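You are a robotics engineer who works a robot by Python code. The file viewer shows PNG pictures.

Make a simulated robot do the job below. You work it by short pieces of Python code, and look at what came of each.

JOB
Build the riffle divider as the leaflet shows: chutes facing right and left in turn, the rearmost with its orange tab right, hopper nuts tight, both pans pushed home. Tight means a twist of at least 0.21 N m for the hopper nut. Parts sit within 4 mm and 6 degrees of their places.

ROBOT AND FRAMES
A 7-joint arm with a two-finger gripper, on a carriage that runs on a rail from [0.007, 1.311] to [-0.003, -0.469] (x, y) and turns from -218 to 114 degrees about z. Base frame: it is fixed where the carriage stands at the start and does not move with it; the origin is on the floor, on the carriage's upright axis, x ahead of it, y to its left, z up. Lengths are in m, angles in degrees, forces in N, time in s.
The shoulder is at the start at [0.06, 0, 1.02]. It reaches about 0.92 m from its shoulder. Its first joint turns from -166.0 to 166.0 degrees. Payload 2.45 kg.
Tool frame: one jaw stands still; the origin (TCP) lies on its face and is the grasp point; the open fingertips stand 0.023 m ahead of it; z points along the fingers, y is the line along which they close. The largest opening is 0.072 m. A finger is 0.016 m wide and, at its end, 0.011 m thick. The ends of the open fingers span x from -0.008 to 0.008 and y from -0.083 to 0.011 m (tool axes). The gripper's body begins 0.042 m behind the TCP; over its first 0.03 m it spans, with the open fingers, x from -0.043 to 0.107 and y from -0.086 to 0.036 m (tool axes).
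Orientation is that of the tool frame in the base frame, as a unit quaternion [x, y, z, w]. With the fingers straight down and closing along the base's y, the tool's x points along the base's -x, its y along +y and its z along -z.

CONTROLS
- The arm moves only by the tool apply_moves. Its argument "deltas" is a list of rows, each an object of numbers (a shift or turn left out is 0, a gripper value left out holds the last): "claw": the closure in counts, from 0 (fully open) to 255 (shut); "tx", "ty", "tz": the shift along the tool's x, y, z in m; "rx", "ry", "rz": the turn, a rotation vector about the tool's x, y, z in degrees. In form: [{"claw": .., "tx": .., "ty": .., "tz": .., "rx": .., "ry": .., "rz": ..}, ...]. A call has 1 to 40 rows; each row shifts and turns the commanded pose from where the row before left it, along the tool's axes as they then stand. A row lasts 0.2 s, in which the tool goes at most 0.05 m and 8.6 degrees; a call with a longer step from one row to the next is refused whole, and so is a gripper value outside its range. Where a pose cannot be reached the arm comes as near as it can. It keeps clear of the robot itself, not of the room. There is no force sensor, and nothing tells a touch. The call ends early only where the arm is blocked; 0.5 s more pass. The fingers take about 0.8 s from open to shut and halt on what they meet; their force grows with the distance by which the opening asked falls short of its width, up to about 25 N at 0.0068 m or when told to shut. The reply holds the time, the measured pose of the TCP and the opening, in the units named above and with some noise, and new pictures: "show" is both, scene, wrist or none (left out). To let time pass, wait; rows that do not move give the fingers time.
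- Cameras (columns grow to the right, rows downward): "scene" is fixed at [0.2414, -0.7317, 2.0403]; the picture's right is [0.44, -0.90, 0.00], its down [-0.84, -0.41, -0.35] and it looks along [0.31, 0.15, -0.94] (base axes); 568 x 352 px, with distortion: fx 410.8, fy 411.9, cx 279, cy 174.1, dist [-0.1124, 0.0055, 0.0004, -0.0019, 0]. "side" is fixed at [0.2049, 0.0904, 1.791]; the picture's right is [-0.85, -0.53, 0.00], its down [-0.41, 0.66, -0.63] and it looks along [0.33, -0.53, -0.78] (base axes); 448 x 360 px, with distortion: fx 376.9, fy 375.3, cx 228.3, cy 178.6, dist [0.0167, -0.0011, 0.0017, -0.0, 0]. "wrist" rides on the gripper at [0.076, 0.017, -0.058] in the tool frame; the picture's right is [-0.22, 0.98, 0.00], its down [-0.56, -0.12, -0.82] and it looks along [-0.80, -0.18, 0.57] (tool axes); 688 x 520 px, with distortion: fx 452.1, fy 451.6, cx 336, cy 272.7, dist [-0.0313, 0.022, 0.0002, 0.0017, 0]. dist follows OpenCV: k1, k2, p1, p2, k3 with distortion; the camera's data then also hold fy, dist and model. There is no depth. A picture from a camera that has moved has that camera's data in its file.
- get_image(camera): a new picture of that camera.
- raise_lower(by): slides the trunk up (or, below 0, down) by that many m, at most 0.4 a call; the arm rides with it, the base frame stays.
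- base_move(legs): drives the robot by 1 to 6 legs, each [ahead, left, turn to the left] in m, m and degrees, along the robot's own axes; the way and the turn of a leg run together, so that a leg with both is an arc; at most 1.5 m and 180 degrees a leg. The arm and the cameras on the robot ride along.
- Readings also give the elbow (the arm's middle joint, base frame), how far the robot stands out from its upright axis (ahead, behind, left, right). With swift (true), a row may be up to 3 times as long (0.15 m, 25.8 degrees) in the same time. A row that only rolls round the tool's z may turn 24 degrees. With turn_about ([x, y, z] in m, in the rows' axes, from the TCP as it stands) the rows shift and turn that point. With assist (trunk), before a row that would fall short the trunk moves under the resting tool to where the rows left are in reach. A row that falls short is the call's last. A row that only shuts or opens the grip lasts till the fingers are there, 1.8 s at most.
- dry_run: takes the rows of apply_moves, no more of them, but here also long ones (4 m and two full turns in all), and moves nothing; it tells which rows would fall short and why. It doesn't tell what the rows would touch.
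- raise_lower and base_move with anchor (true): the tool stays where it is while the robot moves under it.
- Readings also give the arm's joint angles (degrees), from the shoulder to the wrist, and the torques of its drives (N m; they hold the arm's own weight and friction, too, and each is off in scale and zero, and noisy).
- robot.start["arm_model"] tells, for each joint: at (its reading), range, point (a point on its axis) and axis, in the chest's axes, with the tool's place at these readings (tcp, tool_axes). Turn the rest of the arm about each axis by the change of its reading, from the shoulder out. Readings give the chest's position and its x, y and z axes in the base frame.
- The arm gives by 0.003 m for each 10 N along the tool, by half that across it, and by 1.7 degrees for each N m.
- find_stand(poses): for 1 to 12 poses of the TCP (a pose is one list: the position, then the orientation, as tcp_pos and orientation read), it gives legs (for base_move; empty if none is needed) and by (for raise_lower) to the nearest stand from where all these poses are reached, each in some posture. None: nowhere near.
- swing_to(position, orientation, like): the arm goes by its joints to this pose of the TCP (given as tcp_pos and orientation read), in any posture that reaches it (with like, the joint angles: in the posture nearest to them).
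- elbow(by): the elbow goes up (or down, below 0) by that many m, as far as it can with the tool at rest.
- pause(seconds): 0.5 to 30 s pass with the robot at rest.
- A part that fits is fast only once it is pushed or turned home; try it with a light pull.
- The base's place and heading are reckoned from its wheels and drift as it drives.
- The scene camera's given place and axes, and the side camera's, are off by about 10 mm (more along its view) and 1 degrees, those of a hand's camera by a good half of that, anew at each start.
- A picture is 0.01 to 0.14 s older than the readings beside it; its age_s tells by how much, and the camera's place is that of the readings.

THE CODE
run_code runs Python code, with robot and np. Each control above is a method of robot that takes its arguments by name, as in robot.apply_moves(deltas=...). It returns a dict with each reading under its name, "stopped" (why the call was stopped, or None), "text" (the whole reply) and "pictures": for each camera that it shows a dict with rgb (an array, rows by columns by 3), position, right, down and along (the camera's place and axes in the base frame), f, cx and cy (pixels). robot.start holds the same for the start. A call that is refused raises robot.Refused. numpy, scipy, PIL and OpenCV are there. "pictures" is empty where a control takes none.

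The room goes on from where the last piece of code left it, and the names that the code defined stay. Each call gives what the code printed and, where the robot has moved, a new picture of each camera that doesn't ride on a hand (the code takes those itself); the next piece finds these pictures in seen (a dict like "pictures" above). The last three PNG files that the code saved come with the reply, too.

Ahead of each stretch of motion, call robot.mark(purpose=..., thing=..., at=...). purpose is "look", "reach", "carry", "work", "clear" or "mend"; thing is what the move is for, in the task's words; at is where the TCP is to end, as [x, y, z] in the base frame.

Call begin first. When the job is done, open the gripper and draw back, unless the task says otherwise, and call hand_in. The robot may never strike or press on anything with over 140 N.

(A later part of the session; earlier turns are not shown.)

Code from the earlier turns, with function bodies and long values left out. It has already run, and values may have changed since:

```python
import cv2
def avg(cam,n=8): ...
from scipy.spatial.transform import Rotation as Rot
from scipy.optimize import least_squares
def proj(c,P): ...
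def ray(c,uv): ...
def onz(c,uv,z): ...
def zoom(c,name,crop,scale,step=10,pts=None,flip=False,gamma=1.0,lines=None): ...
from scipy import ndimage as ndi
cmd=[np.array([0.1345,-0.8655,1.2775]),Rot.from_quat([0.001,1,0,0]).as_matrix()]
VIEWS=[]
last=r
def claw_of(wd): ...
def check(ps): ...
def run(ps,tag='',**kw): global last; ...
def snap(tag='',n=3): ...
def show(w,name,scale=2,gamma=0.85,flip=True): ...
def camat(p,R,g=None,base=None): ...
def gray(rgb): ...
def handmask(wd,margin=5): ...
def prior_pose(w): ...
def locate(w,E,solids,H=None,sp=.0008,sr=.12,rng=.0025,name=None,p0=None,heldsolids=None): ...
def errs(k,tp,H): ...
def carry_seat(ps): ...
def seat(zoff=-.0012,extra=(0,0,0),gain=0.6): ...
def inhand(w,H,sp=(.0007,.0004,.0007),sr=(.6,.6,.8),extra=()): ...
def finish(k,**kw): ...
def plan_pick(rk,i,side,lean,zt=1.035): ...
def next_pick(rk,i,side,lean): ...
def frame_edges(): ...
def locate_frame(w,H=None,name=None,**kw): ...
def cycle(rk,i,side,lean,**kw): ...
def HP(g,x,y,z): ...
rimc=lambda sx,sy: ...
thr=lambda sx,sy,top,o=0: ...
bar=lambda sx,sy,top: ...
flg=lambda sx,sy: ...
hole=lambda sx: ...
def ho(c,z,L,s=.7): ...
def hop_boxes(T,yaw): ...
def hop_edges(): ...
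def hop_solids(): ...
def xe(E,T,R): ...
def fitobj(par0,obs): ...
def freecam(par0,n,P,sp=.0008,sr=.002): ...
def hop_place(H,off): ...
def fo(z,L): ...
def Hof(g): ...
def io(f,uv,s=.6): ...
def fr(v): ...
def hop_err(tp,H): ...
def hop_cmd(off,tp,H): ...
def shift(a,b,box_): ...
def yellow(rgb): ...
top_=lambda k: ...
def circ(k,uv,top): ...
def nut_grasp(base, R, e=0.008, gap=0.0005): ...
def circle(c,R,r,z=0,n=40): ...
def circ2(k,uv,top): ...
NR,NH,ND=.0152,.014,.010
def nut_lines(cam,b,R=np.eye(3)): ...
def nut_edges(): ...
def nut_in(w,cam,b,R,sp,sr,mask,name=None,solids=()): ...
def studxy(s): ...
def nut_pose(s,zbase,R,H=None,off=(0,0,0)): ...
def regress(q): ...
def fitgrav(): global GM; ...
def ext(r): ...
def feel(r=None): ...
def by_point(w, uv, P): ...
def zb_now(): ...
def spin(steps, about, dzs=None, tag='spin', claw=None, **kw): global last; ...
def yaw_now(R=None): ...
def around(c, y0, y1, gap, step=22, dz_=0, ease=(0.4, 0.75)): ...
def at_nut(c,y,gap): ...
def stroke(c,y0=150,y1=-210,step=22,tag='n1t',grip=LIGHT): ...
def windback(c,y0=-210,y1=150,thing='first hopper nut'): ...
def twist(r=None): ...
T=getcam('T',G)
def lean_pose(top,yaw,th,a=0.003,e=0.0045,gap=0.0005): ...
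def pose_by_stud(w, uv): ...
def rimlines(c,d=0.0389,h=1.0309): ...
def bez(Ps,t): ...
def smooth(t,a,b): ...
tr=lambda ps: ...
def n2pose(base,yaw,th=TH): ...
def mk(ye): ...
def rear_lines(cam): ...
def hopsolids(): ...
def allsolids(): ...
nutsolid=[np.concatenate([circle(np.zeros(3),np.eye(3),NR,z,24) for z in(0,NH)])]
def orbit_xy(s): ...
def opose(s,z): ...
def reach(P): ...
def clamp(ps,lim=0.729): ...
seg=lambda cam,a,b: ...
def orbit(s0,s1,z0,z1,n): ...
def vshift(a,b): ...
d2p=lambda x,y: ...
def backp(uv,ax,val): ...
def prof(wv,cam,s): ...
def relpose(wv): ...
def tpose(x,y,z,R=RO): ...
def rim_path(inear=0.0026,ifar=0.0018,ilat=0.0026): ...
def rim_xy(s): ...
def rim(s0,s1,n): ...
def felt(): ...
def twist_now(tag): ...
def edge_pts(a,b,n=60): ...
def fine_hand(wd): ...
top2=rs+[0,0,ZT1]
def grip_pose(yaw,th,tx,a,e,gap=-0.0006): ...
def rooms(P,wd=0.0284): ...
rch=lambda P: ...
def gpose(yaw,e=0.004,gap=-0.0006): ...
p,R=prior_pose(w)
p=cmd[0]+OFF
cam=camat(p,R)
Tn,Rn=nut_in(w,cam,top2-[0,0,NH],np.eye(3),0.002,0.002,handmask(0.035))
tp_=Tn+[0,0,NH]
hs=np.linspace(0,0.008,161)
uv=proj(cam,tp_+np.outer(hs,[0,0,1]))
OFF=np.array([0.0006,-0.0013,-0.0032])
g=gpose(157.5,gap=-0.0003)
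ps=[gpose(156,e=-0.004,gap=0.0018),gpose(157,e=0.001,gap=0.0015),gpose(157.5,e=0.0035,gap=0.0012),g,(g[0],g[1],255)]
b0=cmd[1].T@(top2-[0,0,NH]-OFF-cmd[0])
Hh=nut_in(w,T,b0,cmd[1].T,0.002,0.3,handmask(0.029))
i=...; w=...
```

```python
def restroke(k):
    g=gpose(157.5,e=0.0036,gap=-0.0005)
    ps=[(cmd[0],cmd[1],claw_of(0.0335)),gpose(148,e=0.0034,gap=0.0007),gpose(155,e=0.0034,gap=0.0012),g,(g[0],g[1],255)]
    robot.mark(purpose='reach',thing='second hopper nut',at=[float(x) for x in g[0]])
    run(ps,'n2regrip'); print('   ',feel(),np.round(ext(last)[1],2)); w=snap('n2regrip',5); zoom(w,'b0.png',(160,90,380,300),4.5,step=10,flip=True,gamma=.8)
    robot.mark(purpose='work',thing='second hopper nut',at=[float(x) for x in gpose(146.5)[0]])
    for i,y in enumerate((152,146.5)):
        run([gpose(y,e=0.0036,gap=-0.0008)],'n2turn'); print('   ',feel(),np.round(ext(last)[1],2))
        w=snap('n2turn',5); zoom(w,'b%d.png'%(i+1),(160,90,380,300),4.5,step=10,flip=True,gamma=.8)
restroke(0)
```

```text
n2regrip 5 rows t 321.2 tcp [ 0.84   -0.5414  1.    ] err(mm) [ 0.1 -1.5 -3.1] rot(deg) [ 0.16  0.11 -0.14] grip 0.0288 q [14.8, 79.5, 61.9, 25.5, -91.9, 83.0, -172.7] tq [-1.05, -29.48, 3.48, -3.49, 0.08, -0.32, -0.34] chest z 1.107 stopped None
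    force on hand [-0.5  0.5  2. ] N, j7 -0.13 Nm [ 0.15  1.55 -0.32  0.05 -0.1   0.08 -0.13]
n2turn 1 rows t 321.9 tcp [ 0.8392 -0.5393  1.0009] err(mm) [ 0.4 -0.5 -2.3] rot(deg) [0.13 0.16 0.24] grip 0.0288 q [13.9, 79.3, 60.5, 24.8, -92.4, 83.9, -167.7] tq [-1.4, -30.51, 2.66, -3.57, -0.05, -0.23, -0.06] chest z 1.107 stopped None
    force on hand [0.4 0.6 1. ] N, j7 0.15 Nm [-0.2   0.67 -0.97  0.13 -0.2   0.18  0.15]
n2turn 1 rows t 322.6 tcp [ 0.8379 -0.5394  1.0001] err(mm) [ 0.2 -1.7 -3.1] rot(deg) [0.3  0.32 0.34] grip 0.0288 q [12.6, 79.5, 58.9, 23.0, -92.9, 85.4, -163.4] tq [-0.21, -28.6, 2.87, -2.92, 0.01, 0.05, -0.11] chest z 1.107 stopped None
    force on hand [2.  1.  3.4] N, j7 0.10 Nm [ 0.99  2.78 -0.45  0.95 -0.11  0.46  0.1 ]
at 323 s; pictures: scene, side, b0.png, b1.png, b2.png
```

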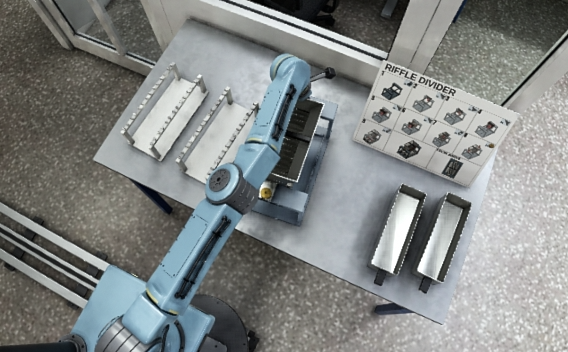

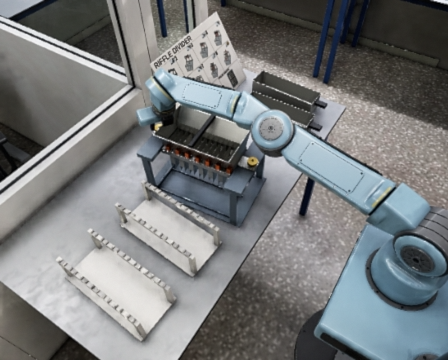

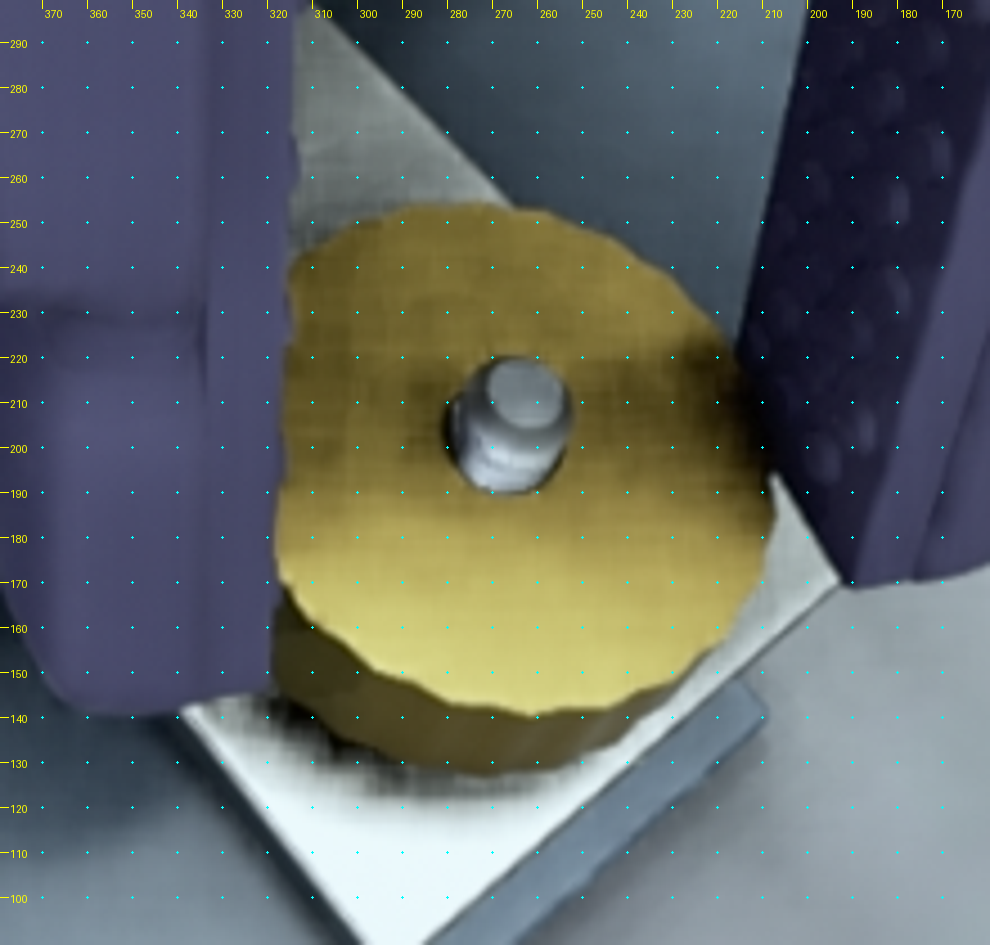

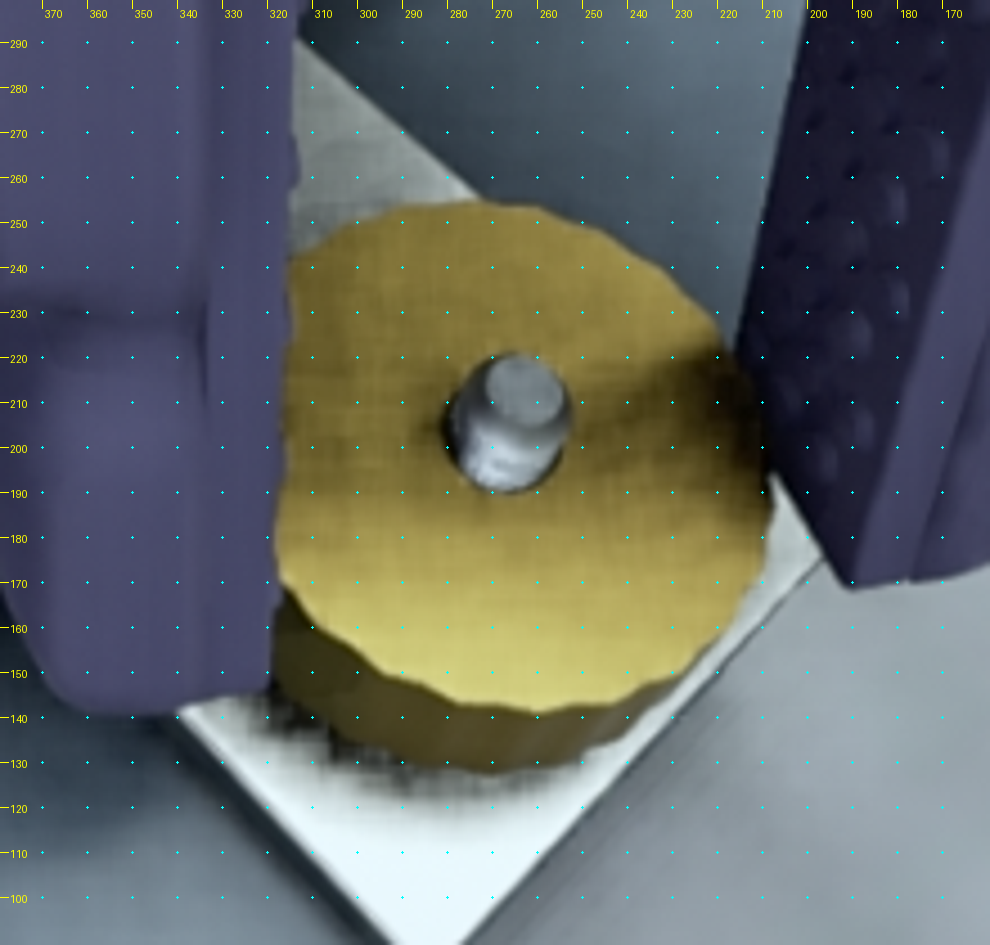

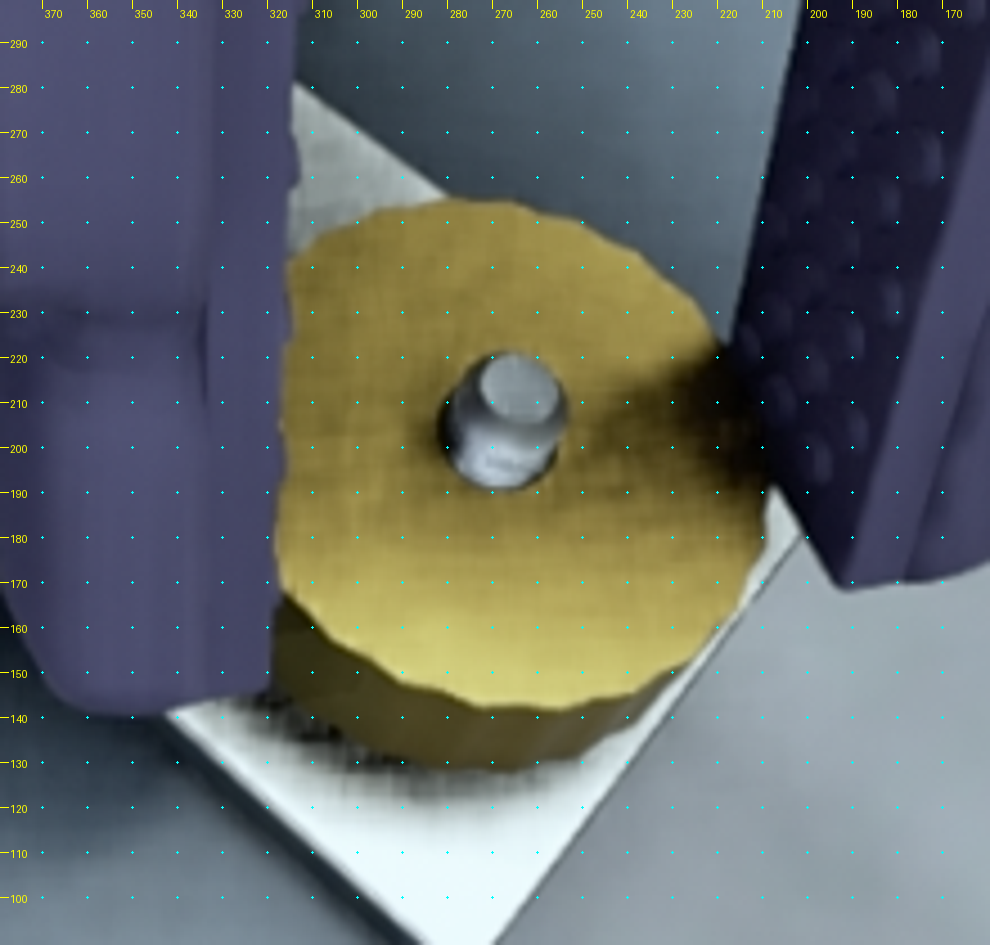

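```python
def knurl(w,b0,R0,wd=0.029,verbose=False):
    # phase of the 24 peaks on the nut's top edge, in the hand's axes (degrees, counter-clockwise from above)
    import io,contextlib
    with contextlib.redirect_stdout(io.StringIO()): b,Rn=nut_in(w,T,b0,R0,0.003,0.05,handmask(wd))
    an=np.radians(np.arange(0,360,0.75)); rr=np.arange(0.0135,0.0168,0.00003)
    P=b+(np.stack([np.outer(np.cos(an),rr),np.outer(np.sin(an),rr),np.full((len(an),len(rr)),NH)],-1).reshape(-1,3))@Rn.T
    uv=proj(T,P).reshape(len(an),len(rr),2); rgb=ndi.gaussian_filter(w['rgb'],(.5,.5,0)); yel=(rgb[...,0]+rgb[...,1])/2-rgb[...,2]*1.0
    pf=ndi.map_coordinates(yel,[uv[...,1],uv[...,0]],order=3); g=-ndi.gaussian_filter1d(pf,3,axis=1,order=1)
    j=np.argmax(g,1); r=rr[j]; m=handmask(wd,4)[uv[:,len(rr)//2,1].astype(int),uv[:,len(rr)//2,0].astype(int)]
    ok=(~m)&(g.max(1)>0.35)&(j>5)&(j<len(rr)-5)
    for it in range(4):
        A=np.c_[np.ones(len(an)),np.cos(an),np.sin(an),np.cos(2*an),np.sin(2*an),np.cos(3*an),np.sin(3*an),np.cos(24*an),np.sin(24*an)]
        c=np.linalg.lstsq(A[ok],r[ok],rcond=None)[0]; e=r-A@c; ok&=np.abs(e)<max(2.5*e[ok].std(),1e-4)
    return np.degrees(np.arctan2(c[-1],c[-2]))/24, np.hypot(c[-1],c[-2])*1000, ok.sum(), b
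def report(tags,n,b0f):
    Vv=[v for v in VIEWS if v['tag'] in tags][-n:]; prev=None
    for v in Vv:
        R=v['cmd'][1]; ph,amp,k,b=knurl(v,b0f(v),R.T,max(v['grip'],0.029))
        print('%-9s yaw %.1f  knurl (world, mod 15) %.2f  amp %.2f n %d  base in hand %s'%(v['tag'],yaw_now(R),ph%15,amp,k,np.round(b*1000,1)))
report(('n2hov2','n2grip2','n2turn','n2regrip'),7,lambda v:v['cmd'][1].T@(top2-[0,0,NH]-OFF-v['cmd'][0]))
report(('n1t','n1tight','n1rel'),5,lambda v:np.array([0,-0.0144 if v['tag']!='n1rel' else -0.0178,0.0285 if v['tag']!='n1rel' else 0.0275]))
```

```text
n2hov2    yaw 155.5  knurl (world, mod 15) 2.88  amp 0.11 n 365  base in hand [-12.1 -16.5  44.3]
n2grip2   yaw 157.5  knurl (world, mod 15) 2.77  amp 0.11 n 266  base in hand [ -7.7 -13.8  32.6]
n2turn    yaw 152.0  knurl (world, mod 15) 1.10  amp 0.12 n 269  base in hand [ -7.8 -13.5  32.6]
n2turn    yaw 146.5  knurl (world, mod 15) 11.12  amp 0.12 n 273  base in hand [ -8.2 -13.6  32.8]
n2regrip  yaw 157.5  knurl (world, mod 15) 12.19  amp 0.13 n 271  base in hand [ -8.  -13.8  32.4]
n2turn    yaw 152.0  knurl (world, mod 15) 8.45  amp 0.12 n 273  base in hand [ -8.2 -13.8  32.5]
n2turn    yaw 146.5  knurl (world, mod 15) 7.86  amp 0.12 n 273  base in hand [ -8.5 -13.7  32.7]
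n1t       yaw 150.0  knurl (world, mod 15) 5.52  amp 0.13 n 237  base in hand [ -1.1 -15.3  29.2]
n1tight   yaw 143.0  knurl (world, mod 15) 5.54  amp 0.13 n 219  base in hand [ -0.9 -14.9  29. ]
n1tight   yaw 136.0  knurl (world, mod 15) 1.06  amp 0.13 n 217  base in hand [ -0.6 -14.8  28.6]
n1tight   yaw 129.0  knurl (world, mod 15) 10.13  amp 0.13 n 216  base in hand [ -0.4 -14.8  28.6]
n1rel     yaw 129.0  knurl (world, mod 15) 10.20  amp 0.12 n 326  base in hand [ -0.3 -17.5  27.4]
at 323 s; pictures: none, as the robot has not moved
```

```python
CH=np.array([-0.002,-0.4625,1.107]); SH=CH+[.06,0,0]
for y in (146.5,143,140,137):
    P=grip_pose(y,19.5,-2.5,0.0045,0.0036,-0.0008); print(y,round(rch(P),4),rooms(P))
print(check([gpose(y,e=0.0036,gap=-0.0008) for y in (143,140,137)]))
```

```text
146.5 0.7299 {'fix': np.float64(-0.1), 'mov': np.float64(25.5), 'housing': np.float64(1.4), 'box': np.float64(2.2)}
143 0.7308 {'fix': np.float64(-0.5), 'mov': np.float64(27.0), 'housing': np.float64(1.4), 'box': np.float64(1.3)}
140 0.7317 {'fix': np.float64(-0.8), 'mov': np.float64(28.3), 'housing': np.float64(1.4), 'box': np.float64(0.3)}
137 0.7328 {'fix': np.float64(-0.8), 'mov': np.float64(29.7), 'housing': np.float64(1.3), 'box': np.float64(-0.4)}
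every row is in reach
at 323 s; pictures: scene, side
```

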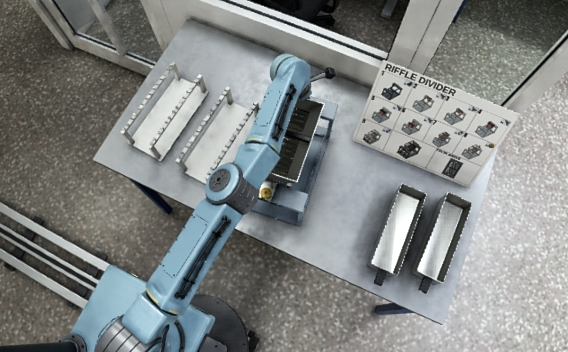

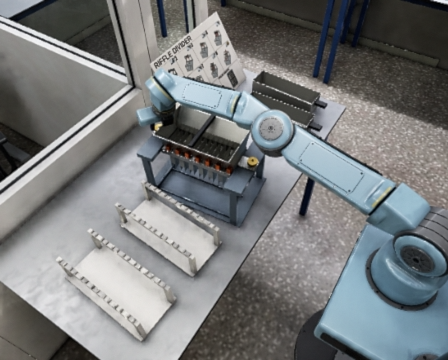

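```python
b0f=lambda v:v['cmd'][1].T@(top2-[0,0,NH]-OFF-v['cmd'][0])
robot.mark(purpose='work',thing='second hopper nut',at=[float(x) for x in gpose(137)[0]])
for i,y in enumerate((141.5,137)):
    run([gpose(y,e=0.0034,gap=-0.0010)],'n2turn'); print('   ',feel(),np.round(ext(last)[1],2))
    w=snap('n2turn',5); zoom(w,'b%d.png'%(i+1),(160,90,380,300),4.5,step=10,flip=True,gamma=.8); report(('n2turn',),1,b0f)
    if np.linalg.norm(ext(last)[0])>12 or ext(last)[1][6]>0.33: break
```

```text
n2turn 1 rows t 323.1 tcp [ 0.8373 -0.5391  1.0002] err(mm) [ 0.4 -2.5 -3.2] rot(deg) [0.25 0.05 0.46] grip 0.0288 q [12.1, 79.2, 57.6, 23.4, -93.4, 86.2, -157.9] tq [-0.74, -27.8, 2.44, -3.1, 0.19, 1.36, -0.03] chest z 1.106 stopped None
    force on hand [9.2 0.7 3. ] N, j7 0.18 Nm [ 0.46  3.65 -0.84  0.93  0.11  1.77  0.18]
n2turn    yaw 141.5  knurl (world, mod 15) 5.79  amp 0.12 n 266  base in hand [ -8.2 -13.7  32.8]
n2turn 1 rows t 323.9 tcp [ 0.8359 -0.5379  1.0009] err(mm) [-0.3 -2.3 -2.5] rot(deg) [0.42 0.28 0.4 ] grip 0.0288 q [9.5, 80.4, 56.0, 17.7, -93.6, 89.2, -157.3] tq [-0.17, -29.32, 2.15, -3.32, 0.15, 1.18, -0.12] chest z 1.106 stopped None
    force on hand [9.5 0.6 1.6] N, j7 0.09 Nm [ 1.03  2.46 -0.36  0.83  0.07  1.59  0.09]
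n2turn    yaw 137.0  knurl (world, mod 15) 2.41  amp 0.13 n 273  base in hand [ -8.1 -13.7  32.9]
at 324 s; pictures: scene, side, b1.png, b2.png
```

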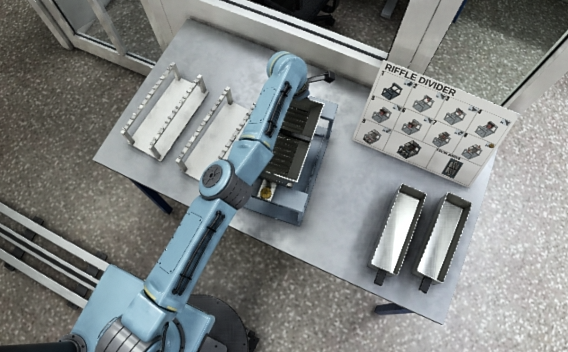

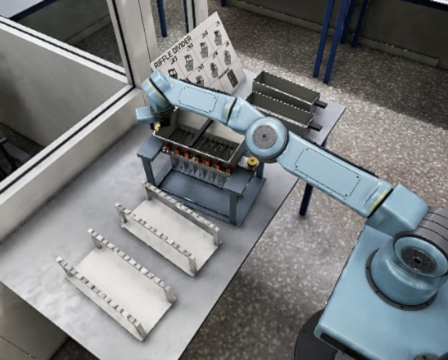

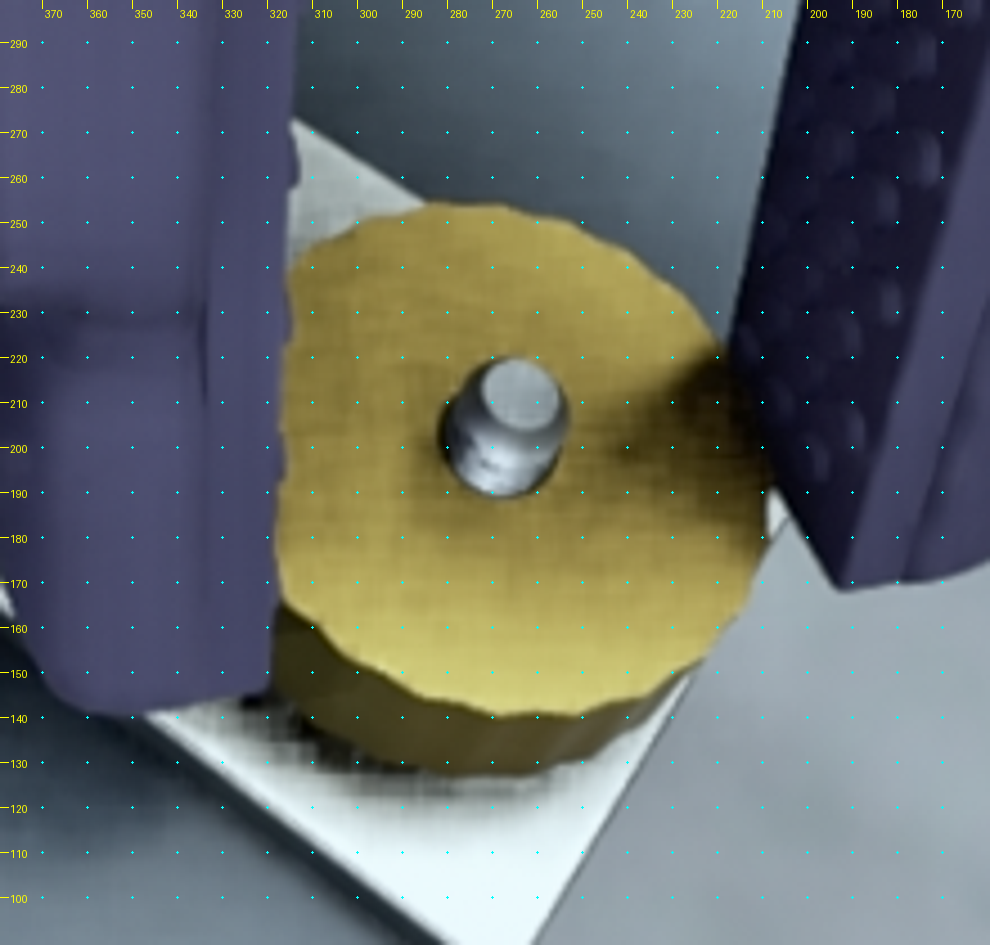

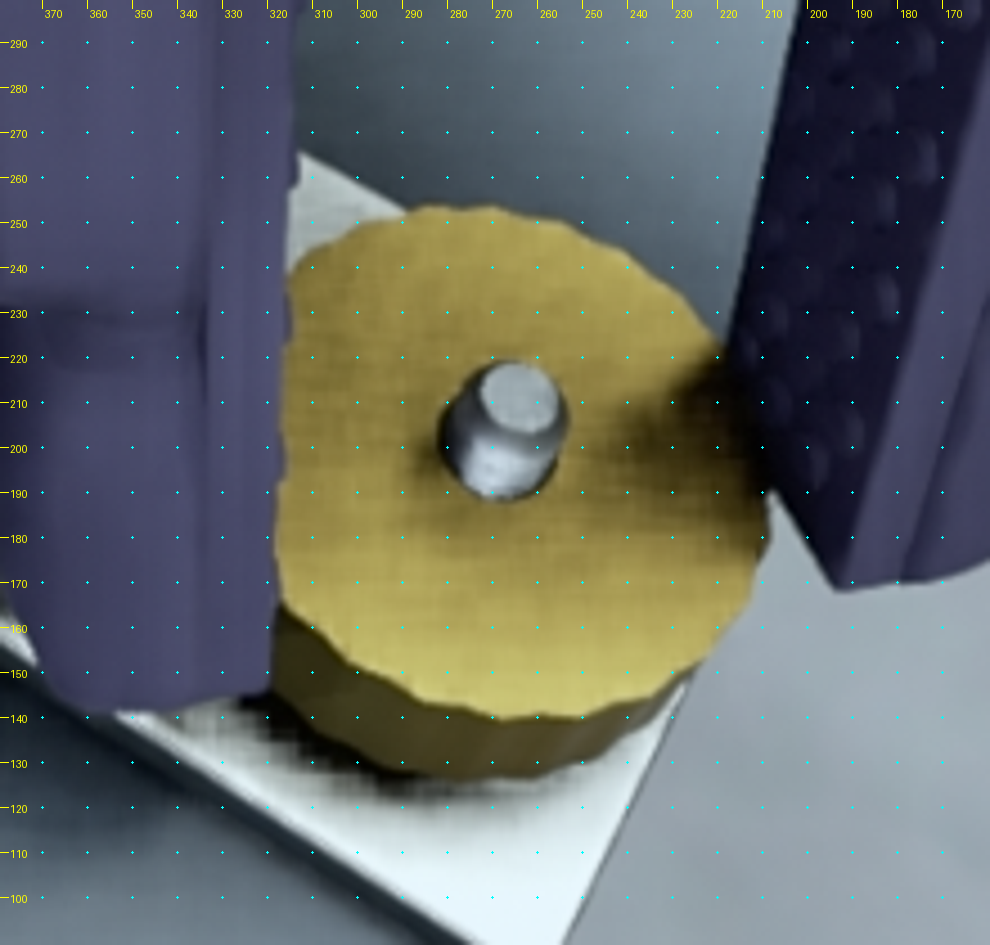

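```python
g=gpose(157.5,e=0.0036,gap=-0.0005)
ps=[(cmd[0],cmd[1],claw_of(0.0335)),gpose(141,e=0.003,gap=0.0002),gpose(148,e=0.003,gap=0.0007),gpose(155,e=0.0034,gap=0.0012),g,(g[0],g[1],255)]
robot.mark(purpose='reach',thing='second hopper nut',at=[float(x) for x in g[0]])
run(ps,'n2regrip'); print('   ',feel(),np.round(ext(last)[1],2)); w=snap('n2regrip',5); report(('n2regrip',),1,b0f)
robot.mark(purpose='work',thing='second hopper nut',at=[float(x) for x in gpose(148)[0]])
for i,y in enumerate((153,149)):
    run([gpose(y,e=0.0036,gap=-0.0008)],'n2turn'); print('   ',feel(),np.round(ext(last)[1],2))
    w=snap('n2turn',5); report(('n2turn',),1,b0f)
    if ext(last)[1][6]>0.33: break
zoom(w,'b1.png',(160,90,380,300),4.5,step=10,flip=True,gamma=.8)
```

```text
n2regrip 6 rows t 326.7 tcp [ 0.8384 -0.5424  1.0007] err(mm) [-1.5 -2.5 -2.4] rot(deg) [ 0.37 -0.15  0.39] grip 0.0286 q [14.9, 78.9, 59.7, 26.2, -88.9, 81.8, -172.6] tq [-1.97, -30.75, 3.93, -4.12, 0.26, -0.86, -0.26] chest z 1.106 stopped None
    force on hand [-3.4 -0.5  0.7] N, j7 -0.05 Nm [-0.77  0.23  0.16 -0.33  0.07 -0.46 -0.05]
n2regrip  yaw 157.5  knurl (world, mod 15) 2.82  amp 0.12 n 270  base in hand [ -7.7 -13.7  32.8]
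n2turn 1 rows t 327.2 tcp [ 0.8396 -0.5401  1.0004] err(mm) [ 0.6 -1.2 -2.8] rot(deg) [0.51 0.09 0.38] grip 0.0286 q [13.8, 79.0, 58.3, 24.8, -89.3, 83.1, -169.0] tq [-3.72, -31.39, 3.89, -3.87, 0.3, -1.17, 0.02] chest z 1.106 stopped None
    force on hand [-6.1 -1.9  0.6] N, j7 0.23 Nm [-2.52 -0.24  0.37  0.07  0.14 -0.77  0.23]
n2turn    yaw 153.0  knurl (world, mod 15) 13.76  amp 0.12 n 276  base in hand [ -7.9 -13.8  33. ]
n2turn 1 rows t 327.8 tcp [ 0.8369 -0.5397  1.0017] err(mm) [-1.3 -1.5 -1.5] rot(deg) [0.05 0.23 0.46] grip 0.0286 q [13.0, 79.0, 57.0, 24.0, -89.9, 84.1, -165.4] tq [-1.6, -31.06, 3.08, -4.6, 0.12, -0.73, 0.02] chest z 1.106 stopped None
    force on hand [-2.5  0.1  0.5] N, j7 0.23 Nm [-0.4   0.22 -0.27 -0.52 -0.01 -0.32  0.23]
n2turn    yaw 149.0  knurl (world, mod 15) 11.09  amp 0.12 n 275  base in hand [ -8.2 -13.9  32.9]
at 328 s; pictures: scene, side, b1.png
```

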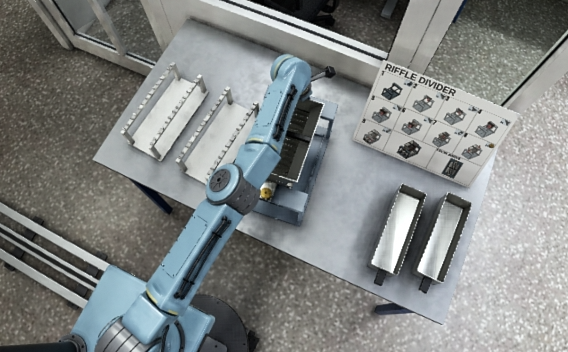

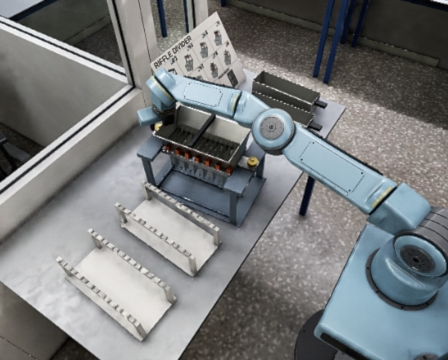

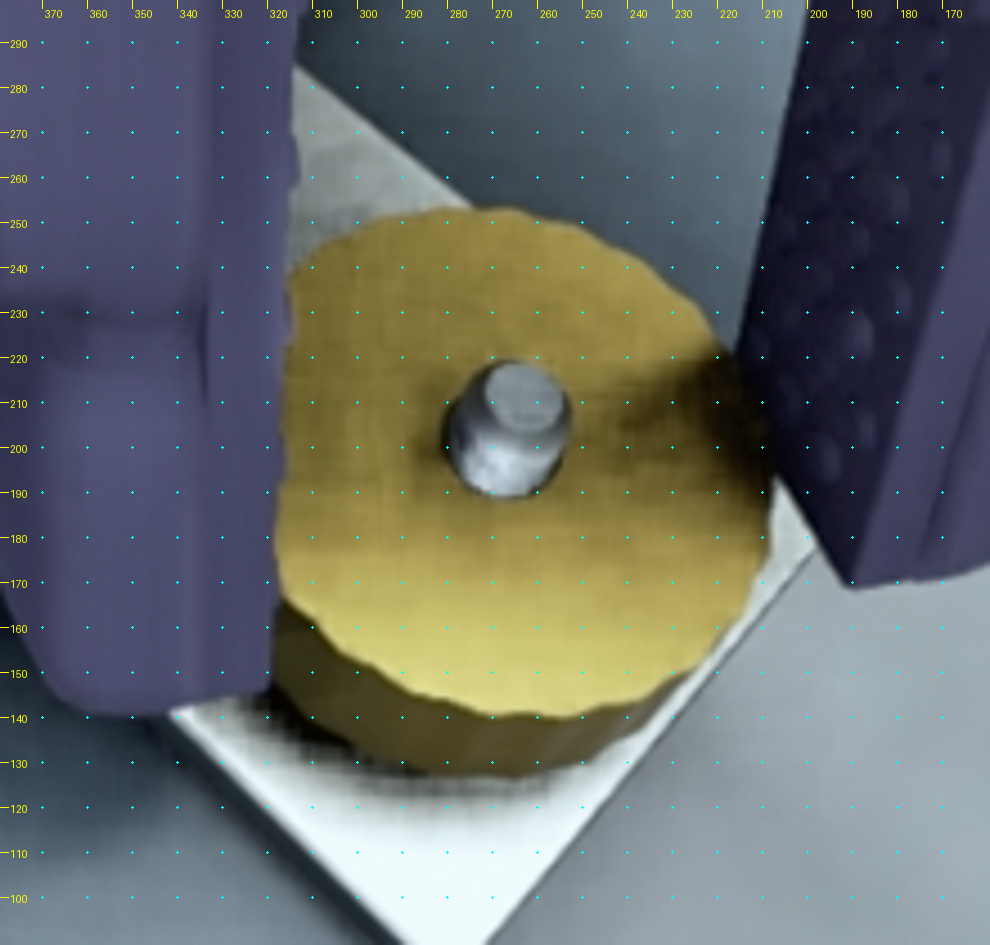

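```python
g=gpose(157.5,e=0.0036,gap=-0.0005)
ps=[(cmd[0],cmd[1],claw_of(0.0335)),gpose(151,e=0.0034,gap=0.0008),gpose(156,e=0.0034,gap=0.0012),g,(g[0],g[1],255)]
robot.mark(purpose='reach',thing='second hopper nut',at=[float(x) for x in g[0]])
run(ps,'n2regrip'); print('   ',feel(),np.round(ext(last)[1],2)); w=snap('n2regrip',5); report(('n2regrip',),1,b0f)
def M_nut():
    Fh,d=ext(last); return (d[6]+0.05+0.0144*(Fh@cmd[1][:,0]))/0.94
robot.mark(purpose='work',thing='second hopper nut',at=[float(x) for x in gpose(148)[0]])
for i,y in enumerate((152.5,148)):
    run([gpose(y,e=0.0036,gap=-0.0008)],'n2turn'); print('   ',feel(),'twist %.2f'%M_nut())
    w=snap('n2turn',5); report(('n2turn',),1,b0f)
    if M_nut()>0.38: break
```

```text
n2regrip 5 rows t 329.4 tcp [ 0.8392 -0.5408  1.0017] err(mm) [-0.7 -0.9 -1.4] rot(deg) [ 0.05 -0.33 -0.02] grip 0.0286 q [15.0, 78.5, 58.5, 26.9, -88.0, 81.1, -171.7] tq [-2.74, -30.11, 4.1, -3.55, 0.38, -0.44, -0.28] chest z 1.106 stopped None
    force on hand [-1.5 -1.4  1.1] N, j7 -0.07 Nm [-1.54  0.85  0.31  0.39  0.2  -0.03 -0.07]
n2regrip  yaw 157.5  knurl (world, mod 15) 11.17  amp 0.12 n 274  base in hand [ -8.1 -13.7  32.5]
n2turn 1 rows t 330.3 tcp [ 0.8394 -0.5389  1.001 ] err(mm) [ 0.5 -0.1 -2.2] rot(deg) [ 0.18 -0.08  0.47] grip 0.0286 q [13.8, 78.7, 57.1, 25.4, -88.4, 82.4, -167.9] tq [-3.69, -29.8, 3.66, -3.45, 0.35, -0.65, -0.05] chest z 1.106 stopped None
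    force on hand [-3.6 -1.9  2.1] N, j7 0.16 Nm twist 0.20
n2turn    yaw 152.5  knurl (world, mod 15) 6.35  amp 0.12 n 269  base in hand [ -8.3 -13.7  32.8]
n2turn 1 rows t 330.7 tcp [ 0.8383 -0.5388  1.0001] err(mm) [ 0.3 -0.8 -3.1] rot(deg) [0.24 0.03 0.77] grip 0.0286 q [13.0, 78.7, 55.9, 24.5, -88.7, 83.5, -164.3] tq [-2.94, -28.47, 3.13, -3.17, 0.42, 0.21, -0.03] chest z 1.106 stopped None
    force on hand [ 1.5 -1.4  3.1] N, j7 0.18 Nm twist 0.29
n2turn    yaw 148.0  knurl (world, mod 15) 1.90  amp 0.12 n 272  base in hand [ -8.4 -13.7  32.9]
at 331 s; pictures: scene, side
```

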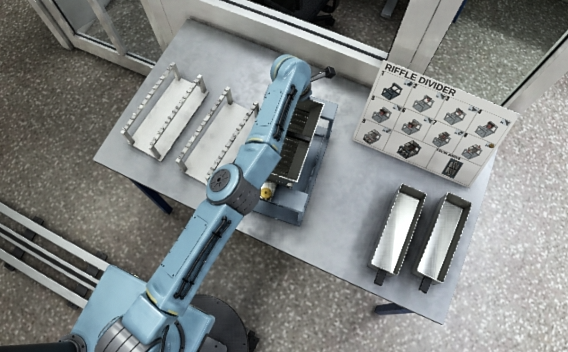

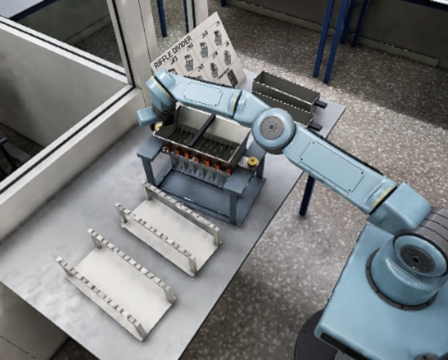

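```python
robot.mark(purpose='work',thing='second hopper nut',at=[float(x) for x in gpose(141)[0]])
run([gpose(141,e=0.0034,gap=-0.0010)],'n2turn'); print('   ',feel(),'twist %.2f'%M_nut()); w=snap('n2turn',5); report(('n2turn',),1,b0f)
g=gpose(158,e=0.0036,gap=-0.0005)
ps=[(cmd[0],cmd[1],claw_of(0.0335)),gpose(146,e=0.003,gap=0.0004),gpose(153,e=0.0032,gap=0.0011),gpose(157,e=0.0034,gap=0.001),g,(g[0],g[1],255)]
print(check(ps))
robot.mark(purpose='reach',thing='second hopper nut',at=[float(x) for x in g[0]])
run(ps,'n2regrip'); print('   ',feel(),'twist %.2f'%M_nut()); w=snap('n2regrip',5); report(('n2regrip',),1,b0f)
robot.mark(purpose='work',thing='second hopper nut',at=[float(x) for x in gpose(147)[0]])
for i,y in enumerate((152.5,147)):
    run([gpose(y,e=0.0036,gap=-0.0008)],'n2turn'); print('   ',feel(),'twist %.2f'%M_nut())
    w=snap('n2turn',5); report(('n2turn',),1,b0f)
    if M_nut()>0.40: break
zoom(w,'b1.png',(160,90,380,300),4.5,step=10,flip=True,gamma=.8)
```

```text
n2turn 1 rows t 331.3 tcp [ 0.8365 -0.5377  1.001 ] err(mm) [-0.3 -1.2 -2.4] rot(deg) [0.3  0.37 0.57] grip 0.0286 q [10.5, 79.5, 53.6, 20.1, -89.4, 86.7, -160.0] tq [-2.37, -29.19, 2.64, -3.92, 0.27, 0.46, -0.01] chest z 1.106 stopped None
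    force on hand [ 3.4 -0.8  2.1] N, j7 0.20 Nm twist 0.32
n2turn    yaw 141.0  knurl (world, mod 15) 9.93  amp 0.12 n 272  base in hand [ -8.6 -13.7  33. ]
every row is in reach
n2regrip 6 rows t 333.3 tcp [ 0.8402 -0.5415  1.0004] err(mm) [ 0.2 -1.5 -2.7] rot(deg) [-0.04 -0.43 -0.08] grip 0.0293 q [14.9, 78.2, 56.7, 27.2, -85.7, 80.3, -172.1] tq [-2.58, -30.84, 4.38, -3.68, 0.23, -0.57, -0.26] chest z 1.106 stopped None
    force on hand [-1.9 -1.2  0.4] N, j7 -0.05 Nm twist -0.02
n2regrip  yaw 158.0  knurl (world, mod 15) 10.37  amp 0.12 n 277  base in hand [ -8.3 -13.9  32.8]
n2turn 1 rows t 333.8 tcp [ 0.8397 -0.541   1.0005] err(mm) [ 0.8 -2.2 -2.7] rot(deg) [ 0.04 -0.52  0.7 ] grip 0.0287 q [13.9, 78.2, 55.2, 26.2, -86.3, 81.3, -167.5] tq [-3.53, -30.17, 4.07, -3.41, 0.52, -0.17, -0.14] chest z 1.106 stopped None
    force on hand [-0.  -2.4  1. ] N, j7 0.07 Nm twist 0.15
n2turn    yaw 152.5  knurl (world, mod 15) 9.56  amp 0.12 n 275  base in hand [ -8.8 -13.8  32.7]
n2turn 1 rows t 334.4 tcp [ 0.8383 -0.5394  1.0005] err(mm) [ 0.5 -1.6 -2.7] rot(deg) [0.11 0.04 0.42] grip 0.0286 q [12.6, 78.3, 53.5, 24.5, -86.7, 83.1, -162.7] tq [-3.11, -29.51, 3.11, -3.32, 0.41, 0.31, -0.07] chest z 1.106 stopped None
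    force on hand [ 2.7 -1.7  1.7] N, j7 0.14 Nm twist 0.26
n2turn    yaw 147.0  knurl (world, mod 15) 9.66  amp 0.11 n 276  base in hand [ -8.7 -13.6  32.9]
at 334 s; pictures: scene, side, b1.png
```

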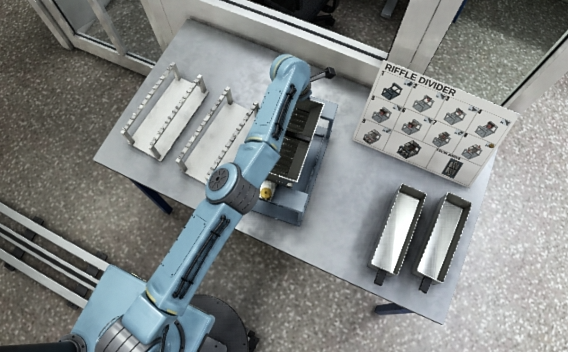

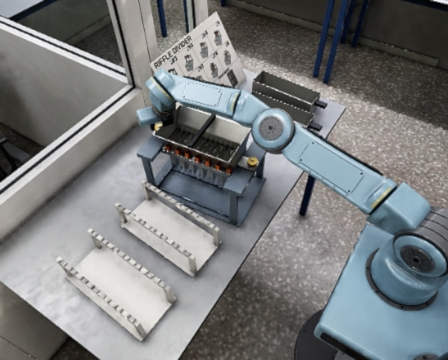

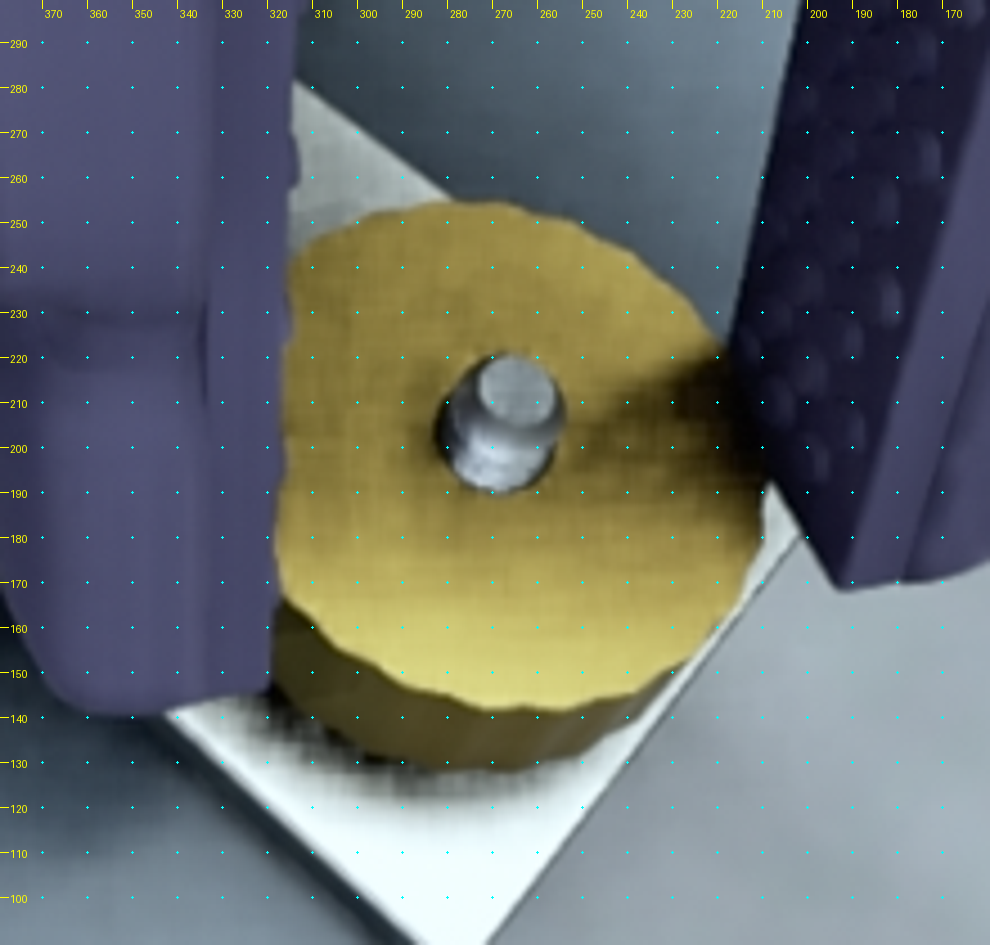

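```python
robot.mark(purpose='work',thing='second hopper nut',at=[float(x) for x in gpose(139.5)[0]])
run([gpose(139.5,e=0.0034,gap=-0.0010)],'n2turn'); print('   ',feel(),'twist %.2f'%M_nut()); w=snap('n2turn',5); report(('n2turn',),1,b0f)
zoom(w,'b1.png',(160,90,380,300),4.5,step=10,flip=True,gamma=.8)
sA=avg('scene',12); dA=avg('side',12)
zoom(sA,'s.png',(340,165,500,310),7,step=10); zoom(dA,'d.png',(230,60,350,150),9,step=10)
```

```text
n2turn 1 rows t 335.0 tcp [ 0.8375 -0.5373  0.9998] err(mm) [ 0.9 -1.2 -3.6] rot(deg) [0.35 0.31 0.39] grip 0.0286 q [9.3, 79.8, 50.9, 17.8, -87.3, 87.3, -159.7] tq [-3.61, -29.63, 2.51, -3.76, 0.49, 0.69, 0.01] chest z 1.107 stopped None
    force on hand [ 4.7 -2.2  1.5] N, j7 0.22 Nm twist 0.37
n2turn    yaw 139.5  knurl (world, mod 15) 4.82  amp 0.12 n 264  base in hand [ -9.2 -13.5  32.9]
at 335 s; pictures: scene, side, b1.png, s.png, d.png
```

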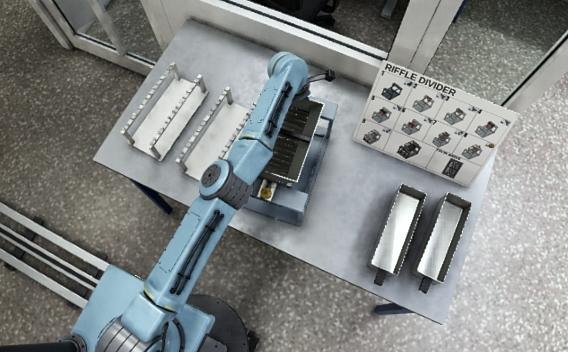

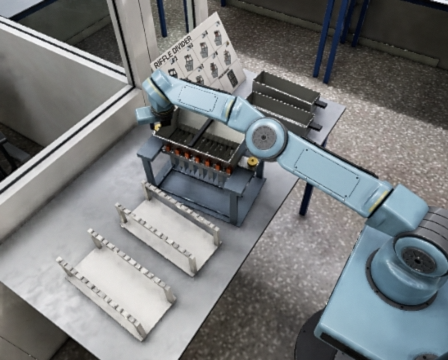

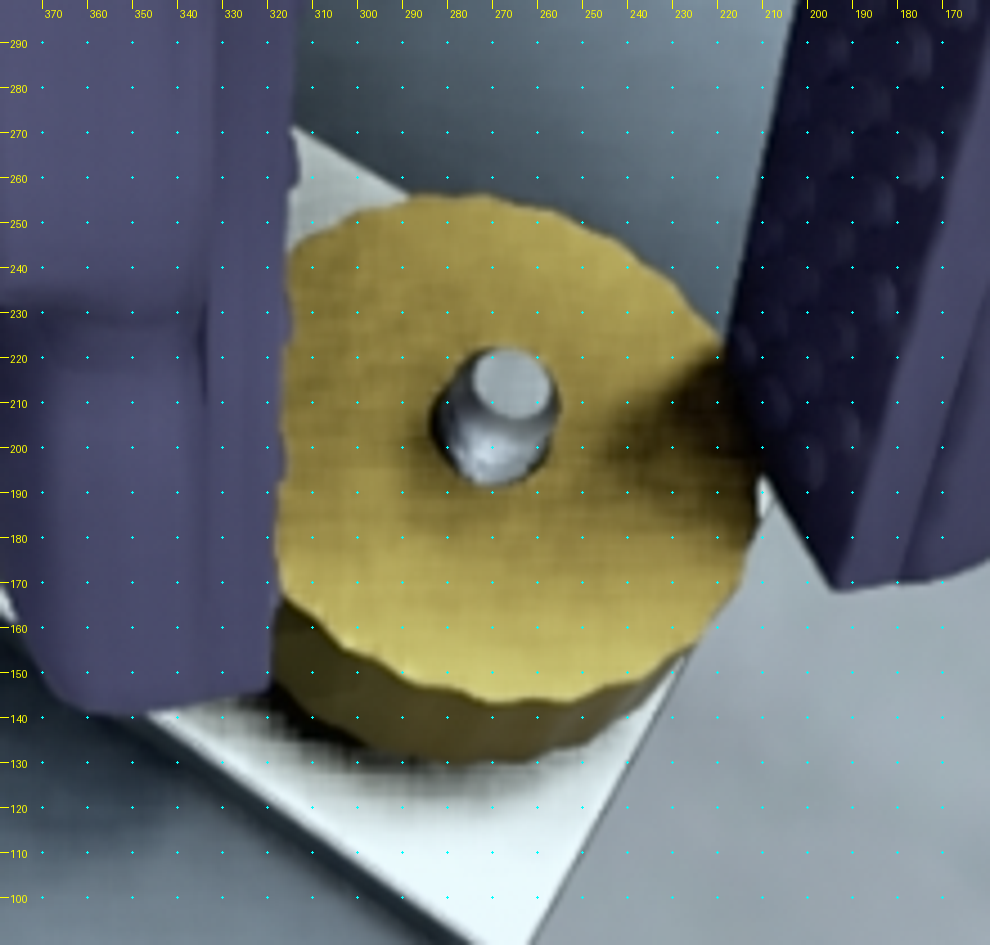

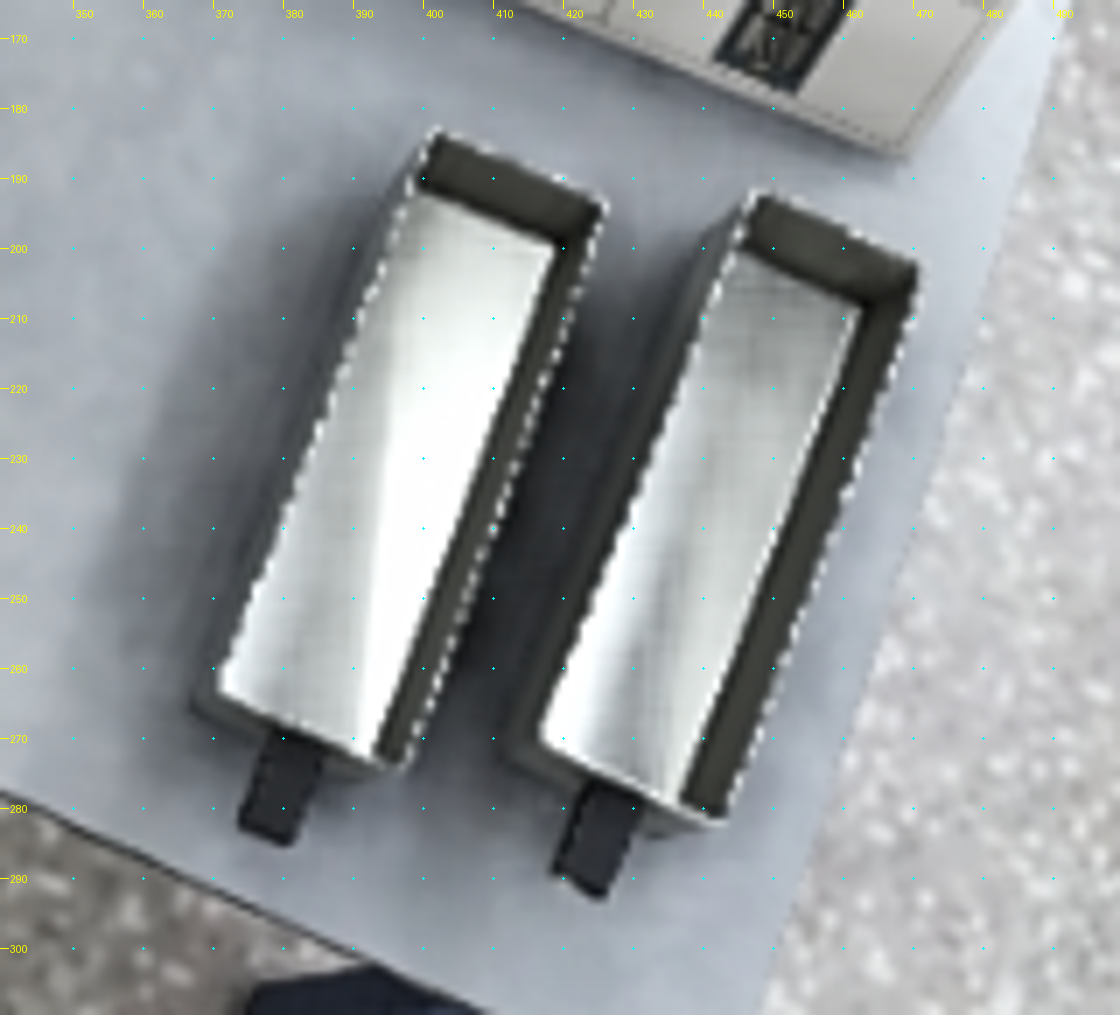

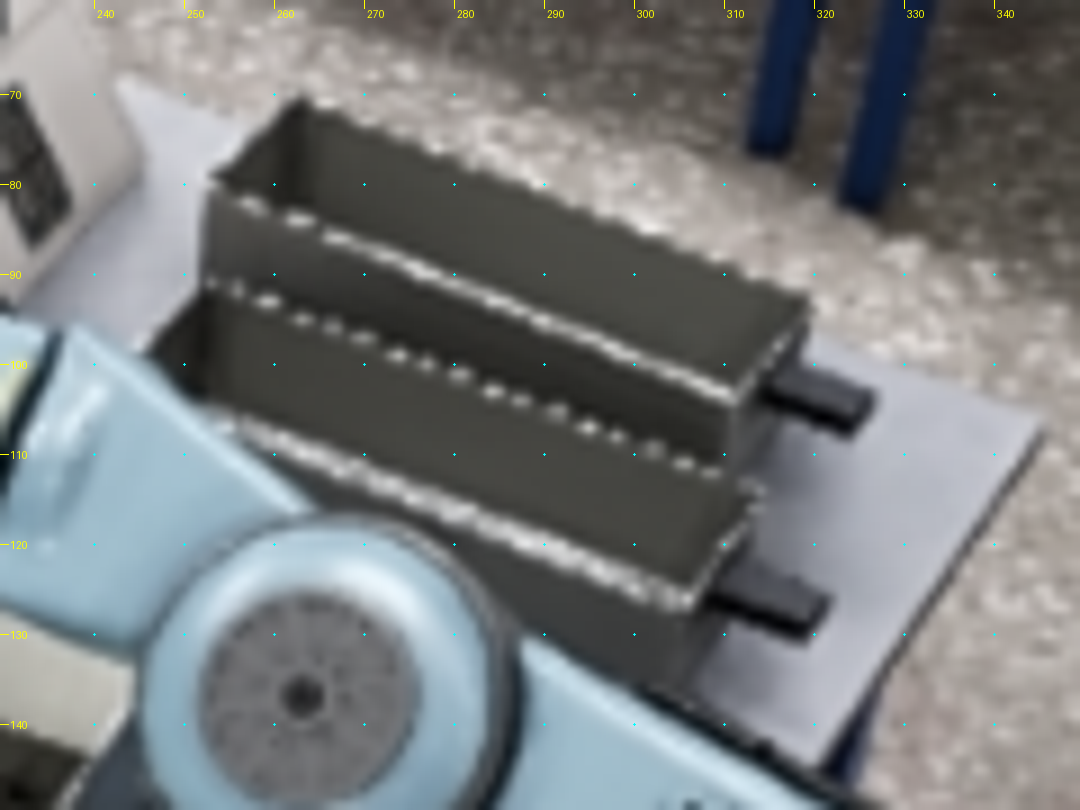

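```python
va=[v for v in VIEWS if v['tag']=='n1tight'][-1]; vr=[v for v in VIEWS if v['tag']=='n1rel'][-1]
show(va,'a.png',scale=1.5); 
ga,gb=[np.uint8(np.clip(gray(v['rgb']),0,255)) for v in (va,vr)]
mask=(~handmask(0.03,8)&~handmask(0.037,8)).astype(np.uint8)
p0=cv2.goodFeaturesToTrack(ga,600,0.01,8,mask=mask); p1,st,er=cv2.calcOpticalFlowPyrLK(ga,gb,p0,None,winSize=(21,21))
p0,p1=p0[st[:,0]==1,0],p1[st[:,0]==1,0]
pa,Ra,_=pose_by_stud(va,(258.6,226.8)); pb,Rb,_=pose_by_stud(vr,(246.3,231.5)); print(np.round((pb-pa)*1000,2),np.round((vr['cmd'][0]-va['cmd'][0])*1000,2))
ca=camat(pa,Ra); X=onz(ca,p0,0.0); d=ray(ca,p0); ok=(d[:,2]<-0.3)
sat=va['rgb'][p0[:,1].astype(int),p0[:,0].astype(int)]; ok&=(sat[:,0]>=sat[:,2]-2)&(sat[:,0]-sat[:,2]<25)
f=lambda x:(proj(camat(pb,Rot.from_rotvec(x).as_matrix()@Ra),X[ok])-p1[ok]).ravel()
o=least_squares(f,np.zeros(3),loss='cauchy',f_scale=.2); e=np.abs(f(o.x)); print(ok.sum(),np.median(e),'hand turned on release (deg)',np.round(np.degrees(o.x),3),'-> Nm',-np.degrees(o.x[2])/1.7)
```

```text
[-2.13 -1.59 -0.84] [-2.41 -1.95  0.  ]
293 0.030237899096292153 hand turned on release (deg) [-0.068  0.191 -0.335] -> Nm 0.19711044239935266
at 335 s; pictures: a.png
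```

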